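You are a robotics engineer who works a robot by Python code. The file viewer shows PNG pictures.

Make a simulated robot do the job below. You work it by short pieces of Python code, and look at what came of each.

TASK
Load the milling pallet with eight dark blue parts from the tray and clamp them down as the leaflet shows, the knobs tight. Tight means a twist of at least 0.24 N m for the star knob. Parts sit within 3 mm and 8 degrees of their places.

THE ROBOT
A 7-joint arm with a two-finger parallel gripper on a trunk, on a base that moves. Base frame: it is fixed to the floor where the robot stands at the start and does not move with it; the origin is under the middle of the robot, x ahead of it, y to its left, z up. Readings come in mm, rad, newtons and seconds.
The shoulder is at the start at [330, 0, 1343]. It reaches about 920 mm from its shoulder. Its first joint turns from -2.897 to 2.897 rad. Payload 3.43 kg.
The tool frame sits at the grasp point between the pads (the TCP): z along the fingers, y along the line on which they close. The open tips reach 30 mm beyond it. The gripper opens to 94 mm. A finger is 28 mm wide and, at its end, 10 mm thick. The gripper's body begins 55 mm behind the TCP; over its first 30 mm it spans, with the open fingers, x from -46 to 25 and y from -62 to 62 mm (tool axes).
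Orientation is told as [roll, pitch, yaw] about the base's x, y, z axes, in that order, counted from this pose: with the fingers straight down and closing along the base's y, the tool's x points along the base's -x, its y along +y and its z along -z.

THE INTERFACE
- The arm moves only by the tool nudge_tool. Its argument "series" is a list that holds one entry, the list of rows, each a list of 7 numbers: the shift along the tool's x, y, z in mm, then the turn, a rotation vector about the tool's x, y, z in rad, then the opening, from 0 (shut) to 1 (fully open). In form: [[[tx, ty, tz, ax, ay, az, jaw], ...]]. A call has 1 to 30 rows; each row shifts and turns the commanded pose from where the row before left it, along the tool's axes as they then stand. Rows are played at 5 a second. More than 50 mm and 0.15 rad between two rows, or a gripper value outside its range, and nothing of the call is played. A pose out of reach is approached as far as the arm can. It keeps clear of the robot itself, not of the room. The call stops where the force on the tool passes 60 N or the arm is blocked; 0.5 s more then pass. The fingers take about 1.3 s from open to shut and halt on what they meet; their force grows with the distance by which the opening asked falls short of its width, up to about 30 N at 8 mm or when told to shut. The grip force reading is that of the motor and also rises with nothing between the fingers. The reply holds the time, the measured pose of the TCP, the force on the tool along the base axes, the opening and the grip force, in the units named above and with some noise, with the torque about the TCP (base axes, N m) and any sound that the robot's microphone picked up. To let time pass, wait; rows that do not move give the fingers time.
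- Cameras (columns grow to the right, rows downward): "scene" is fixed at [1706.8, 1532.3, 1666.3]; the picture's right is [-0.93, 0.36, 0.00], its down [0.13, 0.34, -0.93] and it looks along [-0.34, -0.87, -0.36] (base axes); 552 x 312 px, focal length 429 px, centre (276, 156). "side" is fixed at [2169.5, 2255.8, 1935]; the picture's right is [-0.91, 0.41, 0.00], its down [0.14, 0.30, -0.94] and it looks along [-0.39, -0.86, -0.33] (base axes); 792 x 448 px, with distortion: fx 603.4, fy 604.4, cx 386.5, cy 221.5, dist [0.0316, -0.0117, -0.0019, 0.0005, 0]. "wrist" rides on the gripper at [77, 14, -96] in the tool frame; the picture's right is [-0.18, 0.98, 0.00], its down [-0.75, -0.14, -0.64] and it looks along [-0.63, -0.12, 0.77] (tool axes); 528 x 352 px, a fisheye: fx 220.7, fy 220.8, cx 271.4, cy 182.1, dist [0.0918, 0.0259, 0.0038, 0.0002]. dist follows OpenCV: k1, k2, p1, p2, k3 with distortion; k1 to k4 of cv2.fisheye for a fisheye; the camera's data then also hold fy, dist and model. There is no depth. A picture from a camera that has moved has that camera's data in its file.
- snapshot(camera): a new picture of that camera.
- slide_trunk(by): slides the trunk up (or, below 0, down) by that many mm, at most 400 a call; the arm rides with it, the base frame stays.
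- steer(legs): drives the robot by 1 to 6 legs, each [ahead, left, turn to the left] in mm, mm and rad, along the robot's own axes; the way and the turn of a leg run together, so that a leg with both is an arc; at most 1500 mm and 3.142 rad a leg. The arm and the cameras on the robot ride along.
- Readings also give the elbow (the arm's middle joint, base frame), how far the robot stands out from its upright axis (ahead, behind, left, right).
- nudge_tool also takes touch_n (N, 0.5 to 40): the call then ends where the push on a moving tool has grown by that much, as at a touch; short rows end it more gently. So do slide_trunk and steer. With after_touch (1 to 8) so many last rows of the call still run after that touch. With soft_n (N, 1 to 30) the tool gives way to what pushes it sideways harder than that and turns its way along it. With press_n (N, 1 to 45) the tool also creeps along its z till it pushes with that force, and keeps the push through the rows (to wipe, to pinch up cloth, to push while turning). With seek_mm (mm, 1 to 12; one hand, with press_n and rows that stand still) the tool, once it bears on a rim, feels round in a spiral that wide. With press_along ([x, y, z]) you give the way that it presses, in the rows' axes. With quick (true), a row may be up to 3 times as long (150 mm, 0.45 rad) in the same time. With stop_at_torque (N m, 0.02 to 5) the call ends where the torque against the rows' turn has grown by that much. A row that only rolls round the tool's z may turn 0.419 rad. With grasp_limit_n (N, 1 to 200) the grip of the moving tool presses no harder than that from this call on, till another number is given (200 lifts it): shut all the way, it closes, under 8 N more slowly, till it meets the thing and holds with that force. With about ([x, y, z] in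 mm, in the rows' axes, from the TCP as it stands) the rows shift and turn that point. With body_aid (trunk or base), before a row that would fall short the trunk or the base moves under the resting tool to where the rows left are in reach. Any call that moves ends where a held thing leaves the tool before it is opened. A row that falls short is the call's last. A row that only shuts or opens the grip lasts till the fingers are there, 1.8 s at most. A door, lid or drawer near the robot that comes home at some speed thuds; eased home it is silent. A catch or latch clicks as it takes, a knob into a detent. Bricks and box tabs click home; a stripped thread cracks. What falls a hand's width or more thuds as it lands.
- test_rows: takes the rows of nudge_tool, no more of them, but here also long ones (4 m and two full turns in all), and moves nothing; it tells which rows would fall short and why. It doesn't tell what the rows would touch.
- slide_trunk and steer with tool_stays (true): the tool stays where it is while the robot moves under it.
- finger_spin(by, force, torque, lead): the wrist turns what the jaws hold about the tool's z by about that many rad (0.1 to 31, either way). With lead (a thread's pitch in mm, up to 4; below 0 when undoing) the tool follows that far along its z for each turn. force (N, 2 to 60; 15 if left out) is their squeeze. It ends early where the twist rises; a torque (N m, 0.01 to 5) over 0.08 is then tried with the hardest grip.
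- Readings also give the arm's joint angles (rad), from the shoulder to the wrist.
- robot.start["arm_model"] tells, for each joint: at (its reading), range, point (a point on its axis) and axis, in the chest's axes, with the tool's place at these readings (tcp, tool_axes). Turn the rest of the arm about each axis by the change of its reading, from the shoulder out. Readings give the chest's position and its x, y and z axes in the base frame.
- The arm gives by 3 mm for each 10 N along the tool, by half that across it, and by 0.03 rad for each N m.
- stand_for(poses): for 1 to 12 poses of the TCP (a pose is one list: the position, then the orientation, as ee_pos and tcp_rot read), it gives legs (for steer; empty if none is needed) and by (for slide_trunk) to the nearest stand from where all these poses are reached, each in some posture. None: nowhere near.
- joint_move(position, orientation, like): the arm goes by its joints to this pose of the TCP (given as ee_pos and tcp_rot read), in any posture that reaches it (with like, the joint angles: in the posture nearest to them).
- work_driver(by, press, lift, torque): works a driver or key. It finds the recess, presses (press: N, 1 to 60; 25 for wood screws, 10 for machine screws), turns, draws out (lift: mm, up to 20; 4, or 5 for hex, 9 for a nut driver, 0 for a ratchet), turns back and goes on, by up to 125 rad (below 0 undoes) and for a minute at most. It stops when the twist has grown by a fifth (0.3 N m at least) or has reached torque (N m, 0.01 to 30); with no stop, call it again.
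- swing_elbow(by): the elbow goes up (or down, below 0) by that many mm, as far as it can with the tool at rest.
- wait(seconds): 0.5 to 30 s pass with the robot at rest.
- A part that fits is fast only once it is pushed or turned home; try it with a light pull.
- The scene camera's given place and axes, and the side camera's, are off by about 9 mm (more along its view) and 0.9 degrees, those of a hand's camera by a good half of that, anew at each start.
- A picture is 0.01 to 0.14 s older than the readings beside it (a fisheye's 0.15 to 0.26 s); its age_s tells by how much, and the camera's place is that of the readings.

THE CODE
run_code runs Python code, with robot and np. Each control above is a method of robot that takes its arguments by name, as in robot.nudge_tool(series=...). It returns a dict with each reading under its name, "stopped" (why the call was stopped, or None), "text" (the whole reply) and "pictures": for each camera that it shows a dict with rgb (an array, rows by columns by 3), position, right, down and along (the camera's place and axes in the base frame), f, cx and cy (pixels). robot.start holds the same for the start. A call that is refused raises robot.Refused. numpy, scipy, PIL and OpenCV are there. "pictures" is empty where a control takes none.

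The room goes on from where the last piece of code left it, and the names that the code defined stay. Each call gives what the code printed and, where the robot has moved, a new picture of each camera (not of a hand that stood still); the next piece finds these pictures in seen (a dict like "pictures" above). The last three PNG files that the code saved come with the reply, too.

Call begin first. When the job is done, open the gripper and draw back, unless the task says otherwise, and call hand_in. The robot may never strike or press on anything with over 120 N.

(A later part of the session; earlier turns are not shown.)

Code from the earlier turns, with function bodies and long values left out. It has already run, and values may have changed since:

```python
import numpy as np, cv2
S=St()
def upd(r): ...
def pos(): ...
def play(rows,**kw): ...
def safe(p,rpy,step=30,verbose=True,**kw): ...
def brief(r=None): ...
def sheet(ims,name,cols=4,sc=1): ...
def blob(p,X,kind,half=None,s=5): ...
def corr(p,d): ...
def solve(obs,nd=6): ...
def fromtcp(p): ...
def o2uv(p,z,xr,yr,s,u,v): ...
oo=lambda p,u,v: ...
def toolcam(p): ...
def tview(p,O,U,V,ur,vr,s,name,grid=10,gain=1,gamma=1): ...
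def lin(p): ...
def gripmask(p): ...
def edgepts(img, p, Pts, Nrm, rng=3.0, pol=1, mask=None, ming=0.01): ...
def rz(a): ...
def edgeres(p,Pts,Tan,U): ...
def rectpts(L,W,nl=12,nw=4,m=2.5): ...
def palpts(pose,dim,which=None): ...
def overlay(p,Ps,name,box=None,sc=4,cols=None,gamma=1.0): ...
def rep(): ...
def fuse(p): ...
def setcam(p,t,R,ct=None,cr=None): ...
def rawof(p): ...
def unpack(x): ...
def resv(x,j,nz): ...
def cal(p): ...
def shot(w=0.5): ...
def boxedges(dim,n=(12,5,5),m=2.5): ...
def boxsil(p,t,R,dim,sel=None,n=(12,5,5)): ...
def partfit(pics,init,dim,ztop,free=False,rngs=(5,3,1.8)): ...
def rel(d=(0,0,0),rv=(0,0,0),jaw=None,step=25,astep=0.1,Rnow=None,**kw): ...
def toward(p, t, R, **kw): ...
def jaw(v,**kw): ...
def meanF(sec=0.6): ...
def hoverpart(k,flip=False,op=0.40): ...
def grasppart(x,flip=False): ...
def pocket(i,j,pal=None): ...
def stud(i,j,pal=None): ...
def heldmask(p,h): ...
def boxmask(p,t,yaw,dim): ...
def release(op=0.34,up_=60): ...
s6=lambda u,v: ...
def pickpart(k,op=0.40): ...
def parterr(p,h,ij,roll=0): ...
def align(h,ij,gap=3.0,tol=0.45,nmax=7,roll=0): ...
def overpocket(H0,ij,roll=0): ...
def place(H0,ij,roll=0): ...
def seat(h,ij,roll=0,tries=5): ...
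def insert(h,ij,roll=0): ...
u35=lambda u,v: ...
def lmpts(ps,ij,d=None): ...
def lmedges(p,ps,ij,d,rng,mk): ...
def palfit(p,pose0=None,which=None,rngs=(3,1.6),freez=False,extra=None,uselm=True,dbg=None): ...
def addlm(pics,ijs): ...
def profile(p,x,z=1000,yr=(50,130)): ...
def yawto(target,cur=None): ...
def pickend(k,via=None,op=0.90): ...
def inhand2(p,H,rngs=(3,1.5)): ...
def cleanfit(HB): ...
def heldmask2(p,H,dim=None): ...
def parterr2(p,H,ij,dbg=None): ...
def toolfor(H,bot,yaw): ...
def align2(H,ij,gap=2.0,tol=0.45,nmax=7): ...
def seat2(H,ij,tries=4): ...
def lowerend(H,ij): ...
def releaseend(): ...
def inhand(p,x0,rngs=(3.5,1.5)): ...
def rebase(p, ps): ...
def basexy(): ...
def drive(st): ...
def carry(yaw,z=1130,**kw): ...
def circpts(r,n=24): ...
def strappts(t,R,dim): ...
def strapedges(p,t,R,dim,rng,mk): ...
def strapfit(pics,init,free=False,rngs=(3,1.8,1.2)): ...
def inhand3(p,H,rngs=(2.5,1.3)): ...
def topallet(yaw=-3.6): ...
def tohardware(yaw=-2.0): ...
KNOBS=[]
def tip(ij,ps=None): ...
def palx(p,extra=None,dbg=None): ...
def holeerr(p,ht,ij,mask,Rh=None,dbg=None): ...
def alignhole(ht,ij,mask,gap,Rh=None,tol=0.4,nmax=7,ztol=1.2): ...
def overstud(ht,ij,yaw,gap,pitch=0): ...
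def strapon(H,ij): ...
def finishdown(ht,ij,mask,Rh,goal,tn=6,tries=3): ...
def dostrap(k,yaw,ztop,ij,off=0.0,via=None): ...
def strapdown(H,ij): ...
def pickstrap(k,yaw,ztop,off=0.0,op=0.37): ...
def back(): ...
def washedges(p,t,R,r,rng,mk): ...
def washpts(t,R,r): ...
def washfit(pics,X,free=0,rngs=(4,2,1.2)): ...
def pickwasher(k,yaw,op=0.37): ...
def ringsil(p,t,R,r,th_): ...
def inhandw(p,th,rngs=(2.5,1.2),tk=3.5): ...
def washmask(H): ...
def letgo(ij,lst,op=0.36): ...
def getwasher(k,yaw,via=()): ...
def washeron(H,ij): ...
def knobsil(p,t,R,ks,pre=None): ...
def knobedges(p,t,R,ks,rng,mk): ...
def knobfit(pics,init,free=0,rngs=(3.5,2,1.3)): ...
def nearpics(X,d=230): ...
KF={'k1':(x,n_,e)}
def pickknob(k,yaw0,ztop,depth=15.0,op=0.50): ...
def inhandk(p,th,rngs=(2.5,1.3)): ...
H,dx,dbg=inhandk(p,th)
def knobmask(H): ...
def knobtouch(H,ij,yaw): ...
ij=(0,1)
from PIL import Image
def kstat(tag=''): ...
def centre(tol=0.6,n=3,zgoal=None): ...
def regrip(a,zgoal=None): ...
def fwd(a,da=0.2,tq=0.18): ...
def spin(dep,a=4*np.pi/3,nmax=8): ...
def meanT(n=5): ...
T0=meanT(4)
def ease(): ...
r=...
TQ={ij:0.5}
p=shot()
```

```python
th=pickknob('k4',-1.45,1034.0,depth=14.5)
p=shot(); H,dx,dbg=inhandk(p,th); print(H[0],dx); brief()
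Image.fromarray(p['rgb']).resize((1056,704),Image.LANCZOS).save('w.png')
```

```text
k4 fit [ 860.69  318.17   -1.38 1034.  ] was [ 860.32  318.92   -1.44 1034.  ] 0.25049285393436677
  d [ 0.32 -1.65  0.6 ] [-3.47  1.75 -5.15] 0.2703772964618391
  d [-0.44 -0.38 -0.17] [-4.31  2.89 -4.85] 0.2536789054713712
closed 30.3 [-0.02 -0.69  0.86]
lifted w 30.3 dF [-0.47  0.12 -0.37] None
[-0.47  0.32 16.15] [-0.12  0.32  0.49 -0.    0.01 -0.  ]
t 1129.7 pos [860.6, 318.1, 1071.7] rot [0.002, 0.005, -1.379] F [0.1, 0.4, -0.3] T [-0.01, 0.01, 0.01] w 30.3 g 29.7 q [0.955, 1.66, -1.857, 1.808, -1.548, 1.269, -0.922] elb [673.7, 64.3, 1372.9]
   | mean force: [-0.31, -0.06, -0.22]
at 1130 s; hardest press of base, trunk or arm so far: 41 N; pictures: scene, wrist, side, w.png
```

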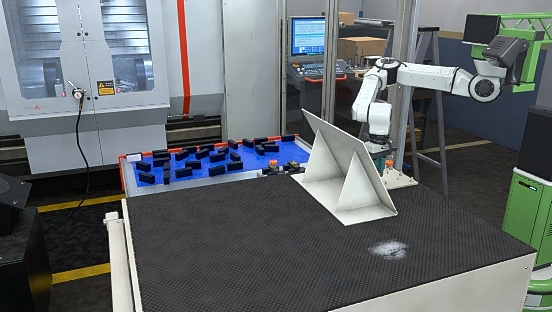

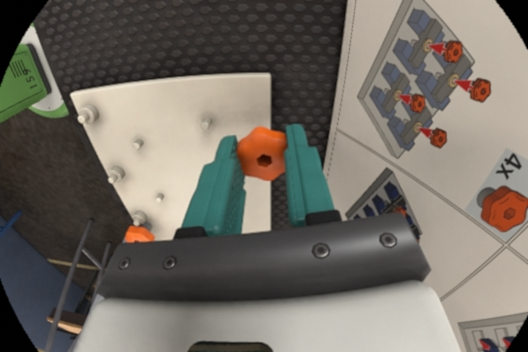

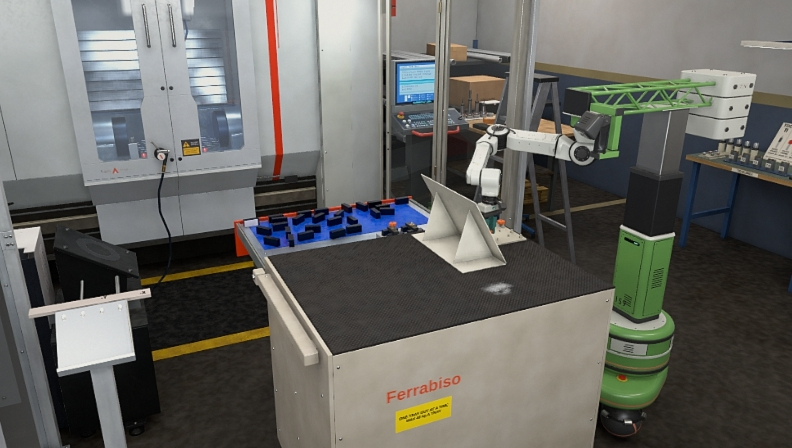

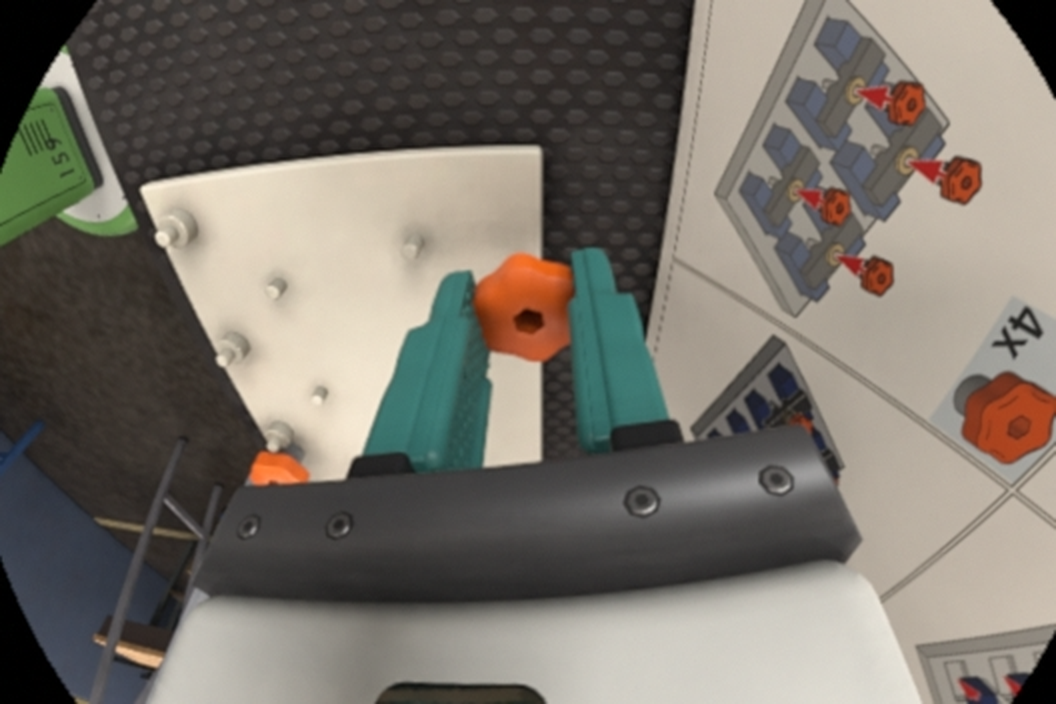

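```python
rel((0,0,1135-pos()[2])); topallet(-1.85)
ij=(0,0)
p=shot(); H,dx,dbg=inhandk(p,th); print(H[0],dx)
ht,mask,p=knobtouch(H,ij,-1.85)
```

```text
base [202.3, -140.9, -0.016] tcp [858.2, -152.7, 1129.3] w 30.3
[-0.78  0.15 16.56] [-0.44  0.15  0.9  -0.    0.01  0.  ]
  err [ -1.68   0.6  -12.02] rv [-2.42  1.52  0.  ] n 70 pal [-0.72 -0.08 -0.82] F [-0.14, -0.06, 0.06]
  err [ 1.05 -0.65 -2.48] rv [-2.65  0.66  0.  ] n 65 pal [-0.22  0.02 -0.21] F [0.15, -0.06, 0.26]
  err [-0.2  -0.34 -0.88] rv [-3.14  1.04  0.  ] n 64 pal [-0.55  0.08 -0.24] F [-0.21, 0.15, -0.03]
  err [ 0.91  0.22 -2.59] rv [-3.02  0.82  0.  ] n 65 pal [-0.12  1.58 -0.29] F [0.21, -0.28, -0.13]
  err [-0.68 -0.4  -1.9 ] rv [-3.24  1.34  0.  ] n 63 pal [-0.17 -0.55 -0.62] F [0.21, 0.11, -0.09]
  err [ 0.3   0.12 -2.52] rv [-2.77  1.9   0.  ] n 63 pal [ 0.14  0.1  -0.84] F [0.04, 0.37, -0.02]
  down [0.15 0.33 6.43] [-0.98  1.54  0.  ] [-0.87, -0.28, 1.55]
t 1150.6 pos [1097.8, 24.7, 1010.8] rot [0.001, 0.001, -1.854] F [-1.5, 0.4, 0.7] T [-0.08, 0.01, 0.0] w 30.3 g 30.4 q [0.298, 1.585, -1.857, 1.138, -1.436, 1.316, -0.485] elb [894.1, -225.6, 1293.4]
   | mean force: [-0.87, -0.28, 1.55]
at 1151 s; hardest press of base, trunk or arm so far: 41 N; pictures: scene, wrist, side
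```

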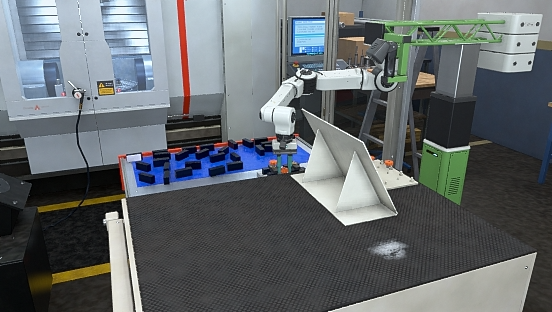

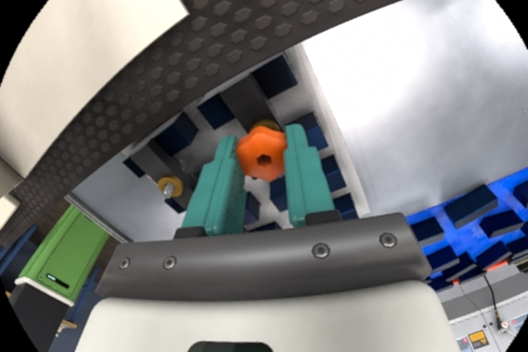

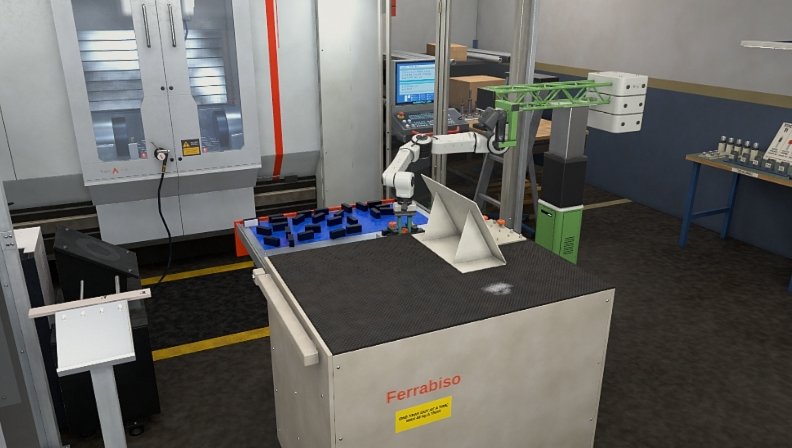

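```python
def firststroke(q_end=2.55):
    a=q_end-S.last['joint angles'][6]; n=int(np.ceil(a/0.2))
    r=play([[0,0,0,0,0,0,0]]*2,press_n=4)
    r=play([[0,0,0.04,0,0,a/n,0]]*n,press_n=4,stop_at_torque=0.2); brief(); p,e=kstat('turned')
    r=rel((0,0,3.5),step=1.0,touch_n=6); print('pull stopped',r['stopped']); p,e2=kstat('pulled'); print(inhandk(p,H[0])[1])
    return e[0][2],e2[0][2]
d1,d2=firststroke()
```

```text
t 1155.0 pos [1096.8, 25.6, 1010.5] rot [0.0, 0.001, 1.398] F [-1.6, -2.4, 3.3] T [-0.23, 0.07, 0.04] w 30.3 g 30.1 q [0.276, 1.651, -1.981, 1.141, -1.314, 1.236, 2.532] elb [898.4, -217.7, 1312.9]
turned err [ 0.24 -0.04  7.61] rv [-0.09 -1.4  -0.  ] n 78 pal [-0.62  0.84  0.31] z 1010.5682466829207 q7 2.532 F [-2.44, -2.0, 3.9] T [-0.16, 0.1, 0.01] w 30.3
pull stopped None
pulled err [ 0.25 -0.01  7.59] rv [ 0.48 -1.64  0.  ] n 77 pal [-0.58  0.92  0.32] z 1010.5940121526078 q7 2.534 F [-0.32, -0.87, -4.16] T [-0.02, -0.02, -0.03] w 30.3
[ 0.14  0.12 -0.13 -0.   -0.01 -0.01]
at 1157 s; hardest press of base, trunk or arm so far: 41 N; pictures: scene, wrist, side
```

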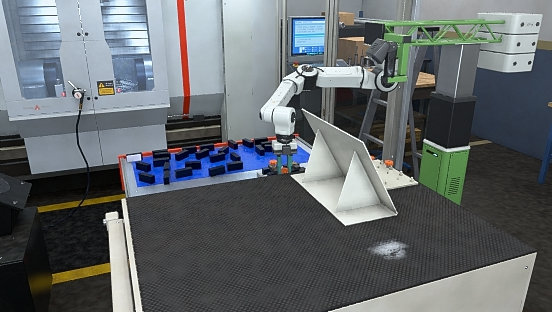

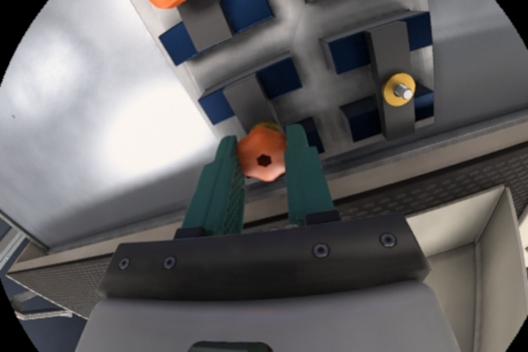

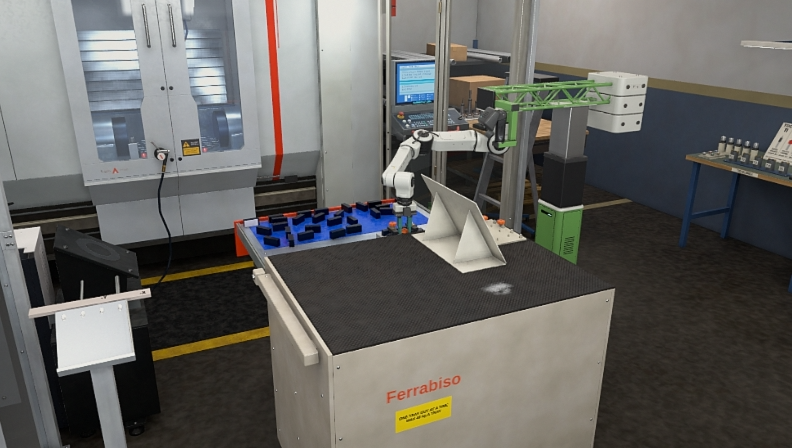

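```python
def spin2(dep,tot,a=np.pi,nmax=10):
    for k in range(nmax):
        regrip(a,dep)
        m=1 if tot<17 else 3
        for j in range(m):
            r=fwd(a/m,da=0.2 if m==1 else 0.1); tot+=a/m; dep+=1.25*a/m/2/np.pi
            if r['stopped'] or r['ft_torque'][2]>0.15:
                brief(); kstat('  end'); return dep,tot,True
        if k%2: kstat('   ')
    return dep,tot,False
rel((0,0,-1.5))
dep,tot,seated=spin2(7.6,3.0,nmax=8); print(dep,tot,seated)
```

```text
regrip err [ 0.52 -0.36  7.29] q7 -0.588 w 30.4 F [ 2.69 -0.38  1.2 ] T [-0.01, -0.04, 0.06]
 fwd 3.13 stopped None T [-0.22, 0.08, 0.03] F [0.5, -4.7, 4.3] w 30.4 z 1010.5 q [0.276, 1.649, -1.979, 1.141, -1.321, 1.241, 2.539]
 regrip err [ 1.03 -0.29  8.09] q7 -0.588 w 30.6 F [ 1.15 -0.18  1.17] T [-0.03, -0.04, -0.04]
 fwd 3.13 stopped None T [-0.01, -0.02, 0.06] F [1.1, -3.7, 4.2] w 30.5 z 1011.1 q [0.276, 1.648, -1.976, 1.141, -1.325, 1.239, 2.543]
    err [0.39 0.4  8.54] rv [2.49 1.   0.  ] n 78 pal [0.19 1.84 0.58] z 1009.9069983747511 q7 2.543 F [1.71, -3.44, 4.07] T [-0.03, 0.02, 0.0] w 30.5
 regrip err [-0.2  -0.    8.83] q7 -0.586 w 30.3 F [-0.11 -0.3   0.26] T [0.0, 0.02, 0.02]
 fwd 3.13 stopped None T [0.06, 0.01, 0.05] F [-2.3, -3.1, 4.2] w 30.3 z 1007.9 q [0.278, 1.642, -1.972, 1.138, -1.328, 1.243, 2.541]
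 regrip err [ 0.05 -0.89  9.73] q7 -0.585 w 30.2 F [ 2.24 -0.8   1.5 ] T [0.02, 0.0, -0.01]
 fwd 3.13 stopped None T [0.07, -0.13, 0.01] F [-1.9, -7.7, 2.0] w 30.2 z 1008.6 q [0.278, 1.642, -1.972, 1.141, -1.333, 1.243, 2.541]
    err [ 0.45  1.35 10.14] rv [6.  3.7 0. ] n 77 pal [-0.5   0.53  0.54] z 1008.2668047327858 q7 2.546 F [-2.72, -7.81, 2.6] T [0.1, -0.09, 0.04] w 30.2
 regrip err [-0.6   0.11 10.06] q7 -0.59 w 30.3 F [-1.68 -0.89  1.05] T [-0.01, 0.15, 0.01]
 fwd 3.13 stopped None T [0.06, -0.09, 0.02] F [-4.3, -5.8, 2.8] w 30.3 z 1007.1 q [0.278, 1.639, -1.969, 1.14, -1.332, 1.241, 2.541]
 regrip err [-0.24 -0.02 11.51] q7 -0.586 w 30.6 F [-3.39 -0.32  1.24] T [-0.03, 0.03, -0.03]
 fwd 1.04 stopped None T [0.02, 0.0, 0.03] F [-1.1, -0.3, 3.5] w 30.6 z 1006.3 q [0.286, 1.587, -1.881, 1.126, -1.419, 1.302, 0.45]
 fwd 1.04 stopped None T [0.04, 0.01, 0.06] F [-3.1, -3.0, 4.4] w 30.6 z 1006.2 q [0.284, 1.607, -1.92, 1.129, -1.382, 1.274, 1.491]
 fwd 1.04 stopped None T [0.04, -0.08, 0.03] F [-2.7, -3.4, 1.4] w 30.6 z 1006.1 q [0.276, 1.635, -1.969, 1.136, -1.333, 1.241, 2.534]
    err [ 0.33  0.29 12.42] rv [ 0.74 -2.5   0.  ] n 80 pal [-0.41  0.98  0.23] z 1005.672897200624 q7 2.536 F [-2.82, -3.9, 1.47] T [0.07, -0.03, 0.02] w 30.6
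 regrip err [-0.15 -0.19 11.81] q7 -0.59 w 30.5 F [ 1.11 -1.25  0.71] T [-0.01, 0.01, 0.02]
 fwd 1.03 stopped None T [0.03, 0.06, 0.04] F [2.9, -1.9, 1.5] w 30.5 z 1006.7 q [0.288, 1.588, -1.881, 1.126, -1.417, 1.302, 0.443]
 fwd 1.05 stopped None T [0.01, 0.01, 0.12] F [1.2, -3.2, 4.1] w 30.5 z 1006.8 q [0.284, 1.609, -1.92, 1.131, -1.381, 1.274, 1.491]
 fwd 1.03 stopped None T [0.02, -0.01, 0.2] F [-1.3, -3.8, 1.2] w 30.5 z 1007.0 q [0.278, 1.637, -1.97, 1.138, -1.332, 1.239, 2.525]
t 1244.9 pos [1097.5, 25.3, 1007.0] rot [-0.001, 0.0, 1.406] F [-1.3, -3.8, 1.2] T [0.02, -0.01, 0.2] w 30.5 g 30.5 q [0.278, 1.637, -1.97, 1.138, -1.332, 1.239, 2.525] elb [897.5, -220.4, 1309.5]
  end err [ 0.39  0.49 12.3 ] rv [ 0.08 -0.9   0.  ] n 81 pal [-0.54  1.05  1.55] z 1007.1188018360926 q7 2.527 F [-2.0, -3.14, 1.78] T [0.05, -0.03, 0.1] w 30.5
11.975000000000003 24.991148575128545 True
at 1245 s; hardest press of base, trunk or arm so far: 41 N; pictures: scene, wrist, side
```

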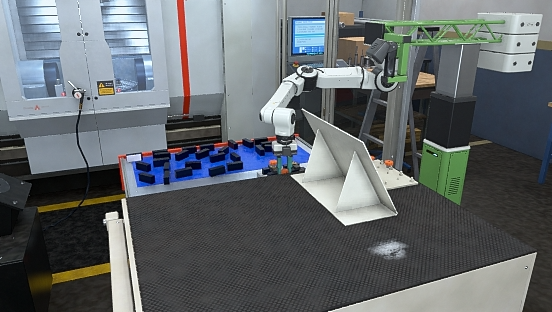

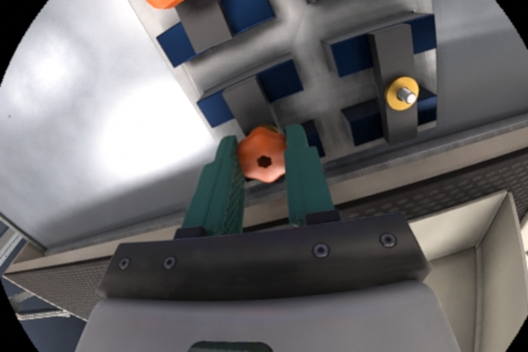

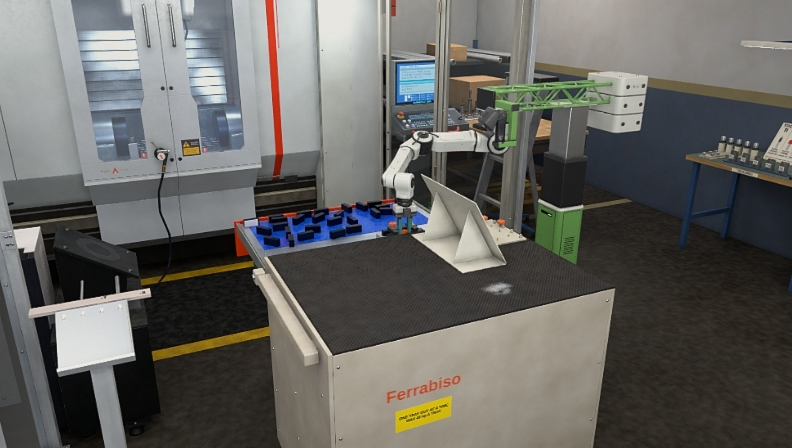

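```python
def tighten(goal=0.44,nmax=16):
    Ts=[]
    for k in range(nmax):
        if S.last['joint angles'][6]>2.6: print('out of stroke'); break
        ease()
        r=play([[0,0,0,0,0,0.03,0]]*4,stop_at_torque=0.6); Ts.append(r['ft_torque'][2])
        print(k,r['stopped'],'q7',r['joint angles'][6],'T',r['ft_torque'],'F',r['wrist_force'],'w',r['width'],[l for l in r['text'].split('\n') if 'sound' in l or 'heard' in l])
        if r['stopped'] or Ts[-1]>goal+0.06 or (len(Ts)>1 and np.mean(Ts[-2:])>goal): break
    p,e=kstat(); print(inhandk(p,H[0])[1]); return Ts
regrip(2*np.pi/3,12.0); Ts=tighten()
```

```text
regrip err [ 0.23 -0.56 12.52] q7 0.449 w 30.5 F [-0.7  -1.49  1.61] T [-0.01, -0.03, -0.01]
0 None q7 0.559 T [0.04, 0.07, 0.22] F [0.3, -2.8, 1.0] w 30.5 []
1 None q7 0.675 T [0.03, -0.03, 0.19] F [-0.4, -4.2, 1.9] w 30.5 []
2 None q7 0.798 T [0.0, 0.02, 0.14] F [1.1, -1.4, 1.4] w 30.5 []
3 None q7 0.913 T [-0.05, 0.02, 0.18] F [2.4, -1.9, 0.2] w 30.5 []
4 None q7 1.037 T [-0.03, 0.05, 0.23] F [2.3, -1.7, 1.0] w 30.5 []
5 None q7 1.154 T [0.05, 0.01, 0.22] F [1.3, -4.9, 1.2] w 30.5 []
6 None q7 1.274 T [-0.01, 0.03, 0.23] F [2.3, -1.3, 0.1] w 30.5 []
7 None q7 1.389 T [0.03, 0.0, 0.27] F [-1.7, -3.3, -0.1] w 30.5 []
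8 None q7 1.51 T [0.03, -0.03, 0.3] F [-6.5, -2.3, 1.6] w 30.5 []
9 None q7 1.634 T [-0.02, -0.05, 0.28] F [1.7, -0.9, 0.9] w 30.5 []
10 None q7 1.749 T [0.02, -0.02, 0.3] F [0.2, -0.5, 1.0] w 30.5 []
11 None q7 1.868 T [-0.04, 0.01, 0.35] F [-1.7, 0.1, 0.2] w 30.5 []
12 None q7 1.99 T [-0.02, 0.06, 0.35] F [2.7, -0.9, 1.5] w 30.5 []
13 None q7 2.103 T [-0.01, -0.02, 0.37] F [-1.0, -2.3, 0.5] w 30.5 []
14 None q7 2.227 T [0.01, 0.02, 0.4] F [2.0, -2.0, -0.8] w 30.5 []
15 None q7 2.34 T [-0.03, 0.04, 0.34] F [-0.4, -1.4, -1.0] w 30.5 []
 err [ 0.01  1.29 11.89] rv [ 3.18 -3.71  0.  ] n 71 pal [-1.13  0.71  1.01] z 1006.9872562091775 q7 2.351 F [-2.15, -1.66, -0.03] T [0.03, -0.04, 0.26] w 30.5
[-1.    0.1  -0.18 -0.   -0.01 -0.01]
at 1279 s; hardest press of base, trunk or arm so far: 41 N; pictures: scene, wrist, side
```

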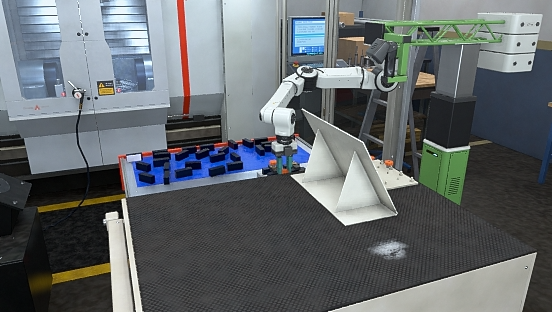

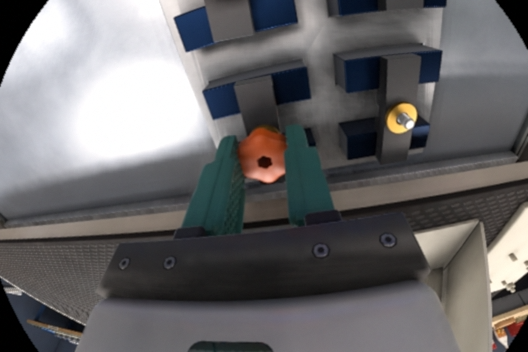

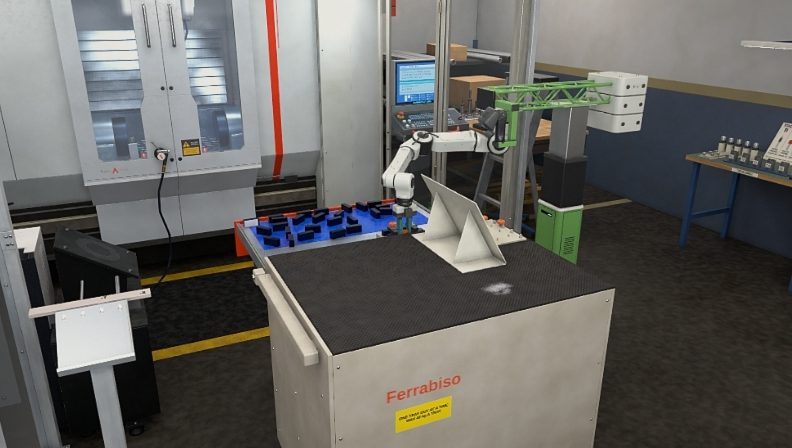

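```python
regrip(np.pi/3,12.0); Ts=tighten(0.43,nmax=5)
```

```text
regrip err [-0.65 -0.46 12.34] q7 1.318 w 30.2 F [ 0.22 -3.32  0.12] T [-0.06, 0.02, 0.03]
0 None q7 1.412 T [0.01, 0.02, 0.49] F [-2.8, -3.1, 0.5] w 30.2 []
1 stopped in row 3: the torque grew by the amount asked; the commanded pose is now the measured one q7 1.449 T [-0.05, 0.04, -0.1] F [-1.4, -1.5, 1.1] w 30.4 []
 err [-0.6   0.87 12.69] rv [ 8.76 -3.81  0.  ] n 80 pal [-0.5   1.33  1.15] z 1006.3315253777558 q7 1.447 F [-1.93, -1.4, 0.96] T [0.05, -0.02, -0.08] w 30.4
[-1.11 -0.09 -0.47  0.   -0.   -0.01]
at 1290 s; hardest press of base, trunk or arm so far: 41 N; pictures: scene, wrist, side
```

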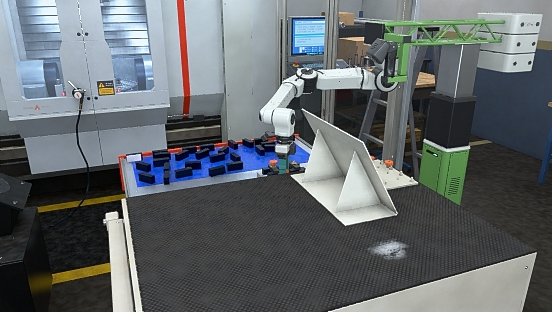

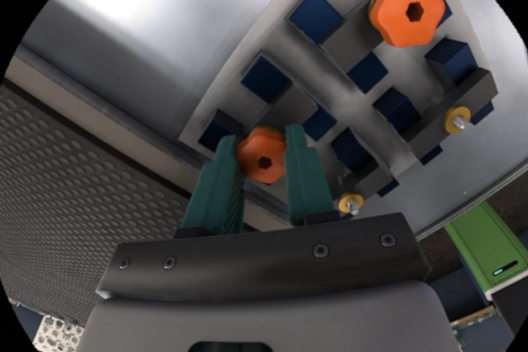

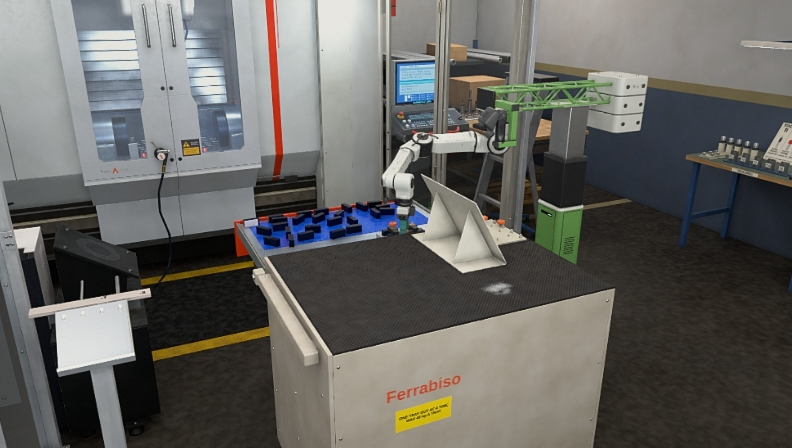

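```python
r=play([[0,0,0,0,0,0.008,0]]*3,stop_at_torque=0.35); print(r['text'])
```

```text
t: 1291.0
ee_pos: [1098.5, 25.0, 1006.6]
tcp_rot: [0.009, 0.002, 2.485]
wrist_force: [-1.3, -0.2, 0.7]
ft_torque: [0.01, 0.03, 0.05]
width: 30.4
grip_force: 30.2
joint angles: [0.278, 1.609, -1.925, 1.121, -1.379, 1.279, 1.45]
elbow: [893.7, -220.8, 1301.5]
joints allow a turn about the tool's z of: [1.571, -4.363]
trunk travel left (down, up): [-495.0, 115.0]
robot x, y, heading: [202.3, -140.5, -0.016]
stands out: [995.0, 450.0, 344.0, 316.0]
chest position: [532.0, -143.9, 1299.2]
chest axes: [[0.9999, -0.0158, -0.0002], [0.0158, 0.9999, 0.0], [0.0002, 0.0, 1.0]]
hardest press of base, trunk or arm so far: 41 N
stops so far: 2
stopped in row 3: the torque grew by the amount asked; the commanded pose is now the measured one
at 1291 s; hardest press of base, trunk or arm so far: 41 N; pictures: scene, wrist, side
```

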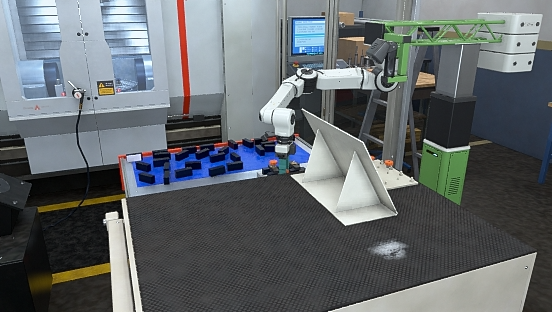

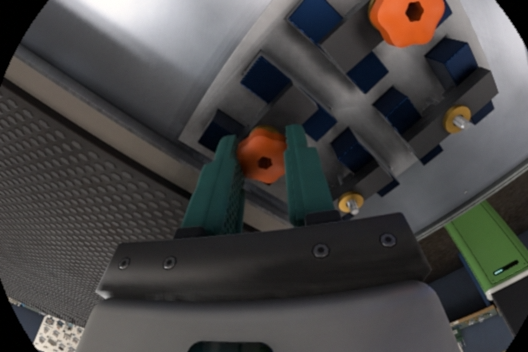

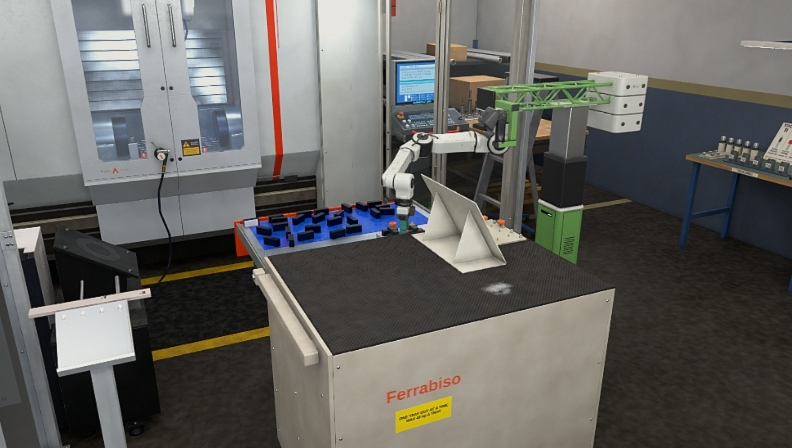

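```python
TQ[ij]=0.6
letgo(ij,KNOBS,op=0.55)
p=shot(); Image.fromarray(p['rgb']).resize((1056,704),Image.LANCZOS).save('w0.png')
back()
safe([745,170,1130],[0,0,-1.57],verbose=False,astep=0.13)
p=shot(); Image.fromarray(p['rgb']).resize((1056,704),Image.LANCZOS).save('w.png'); brief()
for k in ('k2','k3'):
    x=KF[k][0][:4].copy(); x[3]=1034.0
    y,_,e=knobfit([p],x,rngs=(4,3,2,1.3)); print(k,y[:4],e)
```

```text
base [88.3, 346.9, 0.002] tcp [745.4, 349.7, 1134.3] w 51.6
t 1308.0 pos [747.7, 170.1, 1127.9] rot [-0.001, 0.005, -1.574] F [0.1, -0.5, 0.4] T [0.0, 0.01, 0.0] w 51.6 g 0.0 q [1.484, 1.766, -1.768, 2.049, -1.48, 1.307, -1.031] elb [485.0, -18.9, 1414.9]
   | mean force: [-0.12, 0.15, 0.19]
k2 [ 710.43  191.16   -0.08 1034.  ] 0.12625722429070402
k3 [ 751.06  115.57    0.52 1034.  ] 0.08893207500874444
at 1308 s; hardest press of base, trunk or arm so far: 41 N; pictures: scene, wrist, side, w0.png, w.png
```

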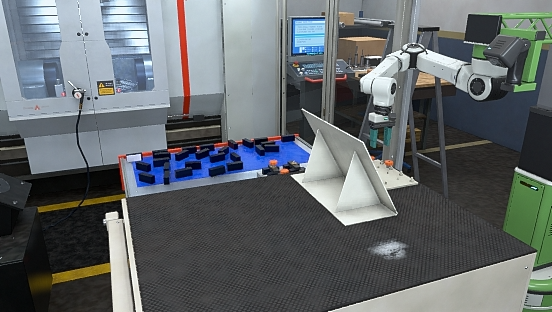

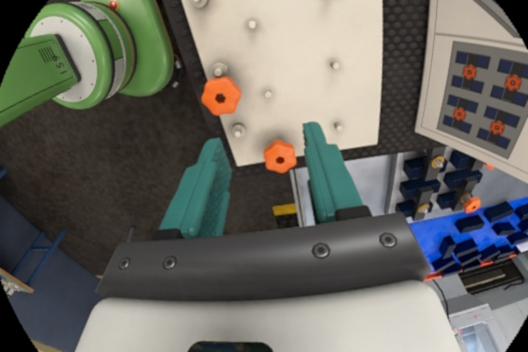

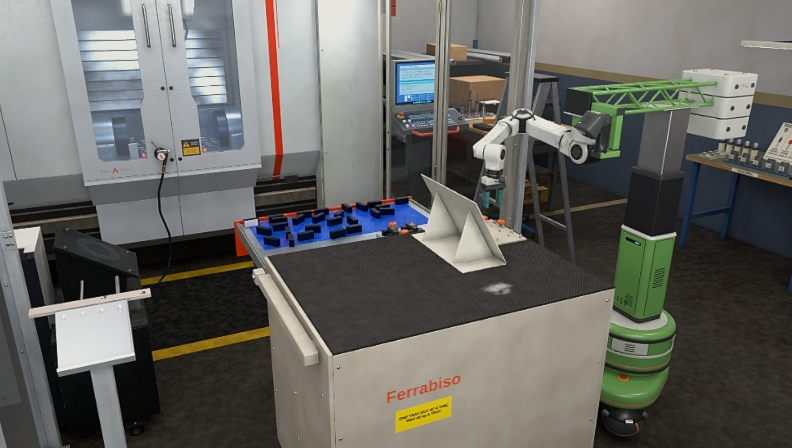

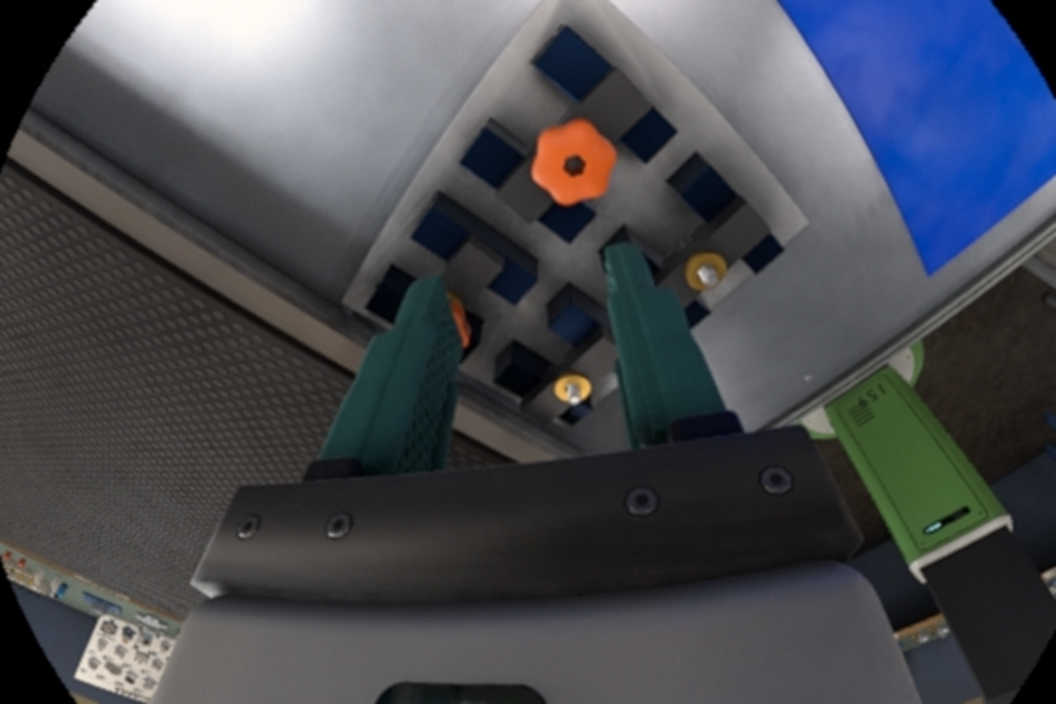

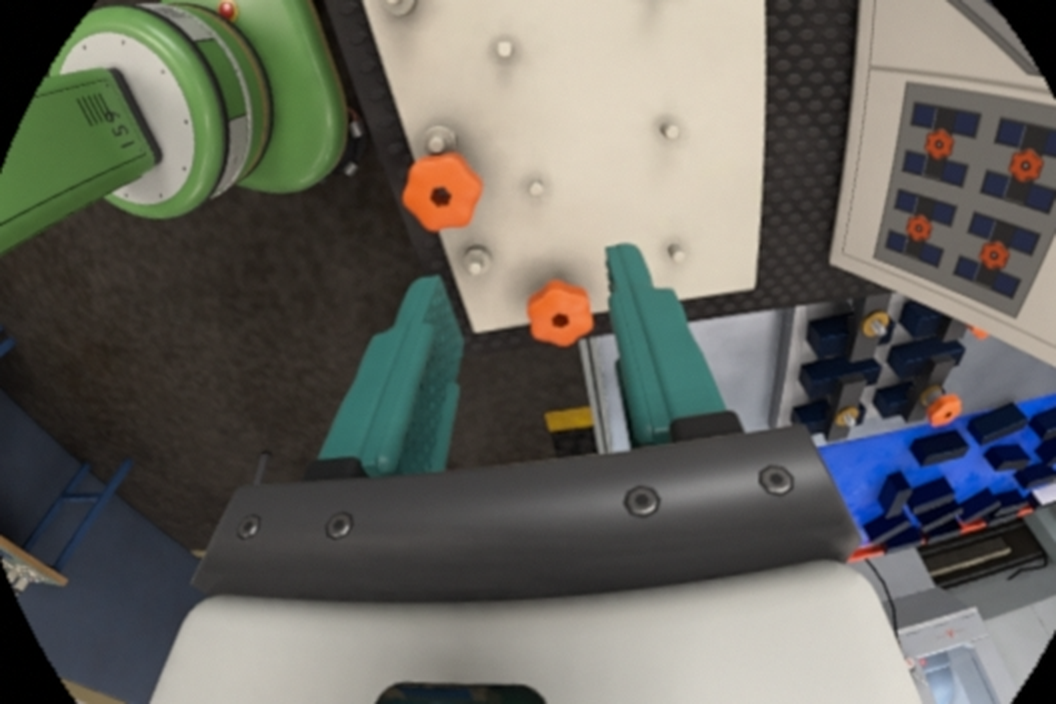

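```python
th=pickknob('k3',-1.57,1034.0,depth=14.5)
p=shot(); H,dx,dbg=inhandk(p,th); print(H[0],dx); brief()
```

```text
k3 fit [ 751.37  115.11   -1.57 1034.  ] was [ 750.71  115.57   -1.58 1034.  ] 0.17519427923358805
  d [-0.33  1.49 -0.64] [-3.91  5.91 -1.95] 0.1414547890120041
  d [0.23 0.8  0.56] [-2.66  6.29 -1.86] 0.26343361894058304
  d [-1.06 -1.25  0.59] [ 0.58 -7.49 -1.83] 0.15050966729590887
  d [ 0.25 -1.12 -0.57] [5.27 2.14 6.56] 0.13731373795337565
  d [0.51 1.49 0.83] [-6.17 -3.85 -2.62] 0.30130557206921815
  d [ 1.   -0.87 -0.78] [ 4.08  1.99 -2.7 ] 0.13573407155455314
closed 30.7 [-0.11  0.05 -0.07]
lifted w 30.7 dF [-0.18  0.02 -0.15] None
[-0.76  0.14 16.69] [ 0.05  0.14  0.4  -0.    0.   -0.  ]
t 1323.3 pos [750.5, 114.9, 1073.3] rot [-0.001, -0.003, -1.565] F [-0.6, 0.7, 0.1] T [-0.01, -0.03, -0.03] w 30.7 g 29.9 q [1.527, 1.686, -1.868, 1.922, -1.567, 1.253, -1.199] elb [471.9, -23.7, 1381.4]
   | mean force: [-0.2, -0.25, -0.22]
at 1323 s; hardest press of base, trunk or arm so far: 41 N; pictures: scene, wrist, side
```

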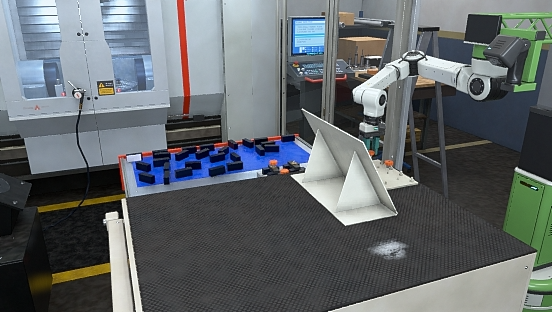

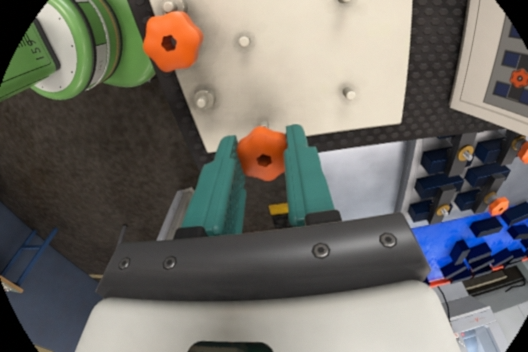

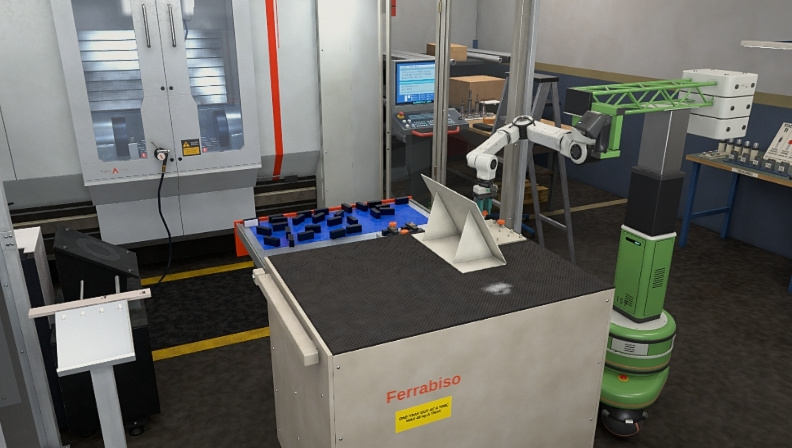

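```python
rel((0,0,1135-pos()[2])); topallet(-2.9)
ij=(1,0)
p=shot(); H,dx,dbg=inhandk(p,th); print(H[0],dx)
ht,mask,p=knobtouch(H,ij,-2.9)
```

```text
base [199.3, -155.3, -0.01] tcp [860.7, -157.5, 1132.6] w 30.7
[-0.78  0.22 16.86] [ 0.03  0.22  0.58 -0.    0.    0.  ]
  err [  1.38   0.74 -13.17] rv [2.16 0.76 0.  ] n 92 pal [-0.91  1.13  0.47] F [0.24, 0.0, -0.19]
  err [ 0.09  0.49 -1.71] rv [2.1  0.01 0.  ] n 79 pal [-0.26  1.01 -0.23] F [0.18, 0.23, -0.26]
  err [-0.51 -0.56 -2.37] rv [1.43 0.21 0.  ] n 83 pal [-1.31  0.97  0.65] F [-0.31, 0.05, -0.28]
  err [ 0.56  0.11 -1.89] rv [1.99 0.31 0.  ] n 80 pal [-0.23  1.88  0.37] F [-0.13, 0.11, -0.47]
  err [-0.56  0.34 -1.24] rv [2.58 0.3  0.  ] n 78 pal [-0.45  0.96 -0.42] F [0.25, -0.11, -0.1]
  err [ 0.09 -0.   -1.99] rv [ 0.74 -0.06  0.  ] n 82 pal [-1.1   1.8   0.28] F [-0.19, 0.1, -0.51]
  down [0.16 0.37 4.33] [3.87 0.74 0.  ] [0.04, -0.79, -0.27]
t 1344.9 pos [999.1, 21.7, 1014.1] rot [0.003, -0.001, -2.901] F [-0.3, -0.7, -0.7] T [0.05, -0.01, -0.01] w 30.7 g 30.2 q [0.4, 1.658, -1.901, 1.555, -1.477, 1.246, 0.876] elb [886.4, -269.4, 1322.7]
   | mean force: [0.04, -0.79, -0.27]
at 1345 s; hardest press of base, trunk or arm so far: 41 N; pictures: scene, wrist, side
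```

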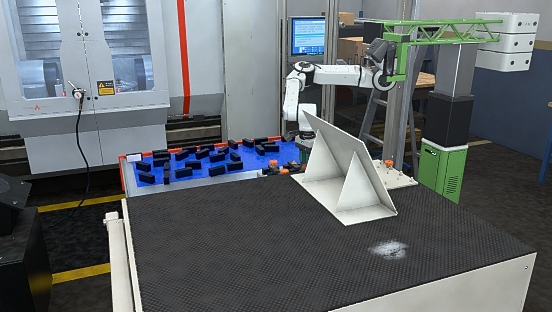

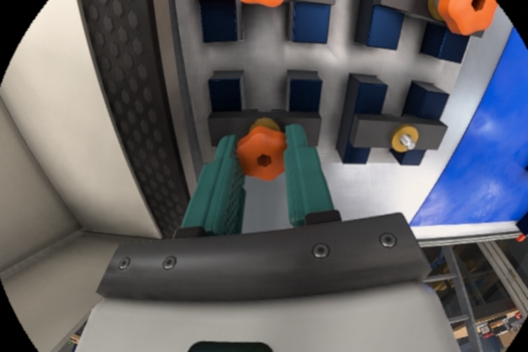

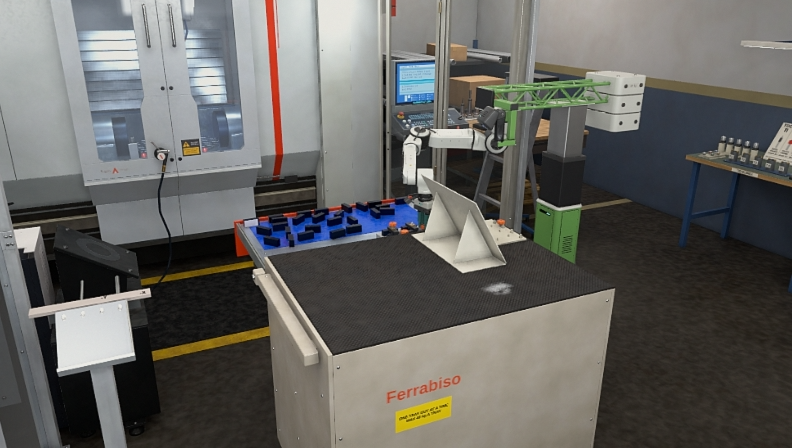

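```python
r=play([[0,0,0,0,0,0,0]]*5,press_n=4); kstat('pressed')
d1,d2=firststroke(2.6)
```

```text
pressed err [0.2  0.39 6.64] rv [3.71 0.45 0.  ] n 79 pal [-0.92  1.43  0.74] z 1012.2746142488459 q7 0.876 F [2.1, -1.45, 3.44] T [-0.06, 0.07, 0.01] w 30.7
t 1349.6 pos [998.3, 20.0, 1011.4] rot [0.001, 0.001, 1.661] F [-2.2, -3.8, 4.0] T [0.07, -0.1, 0.02] w 30.7 g 30.2 q [0.386, 1.702, -1.963, 1.555, -1.419, 1.185, 2.585] elb [886.9, -267.8, 1336.5]
turned err [0.3  0.4  6.58] rv [ 0.37 -1.8   0.  ] n 68 pal [ 0.01  0.78 -0.57] z 1011.0131188780748 q7 2.587 F [-2.73, -3.9, 3.42] T [-0.04, 0.04, 0.03] w 30.7
pull stopped None
pulled err [0.34 0.41 6.55] rv [ 0.78 -1.66  0.  ] n 66 pal [ 0.05  0.89 -0.62] z 1010.997471617547 q7 2.588 F [0.2, -3.08, -4.06] T [0.08, -0.05, 0.01] w 30.7
[ 0.17 -0.03 -0.07 -0.   -0.   -0.  ]
at 1352 s; hardest press of base, trunk or arm so far: 41 N; pictures: scene, wrist, side
```

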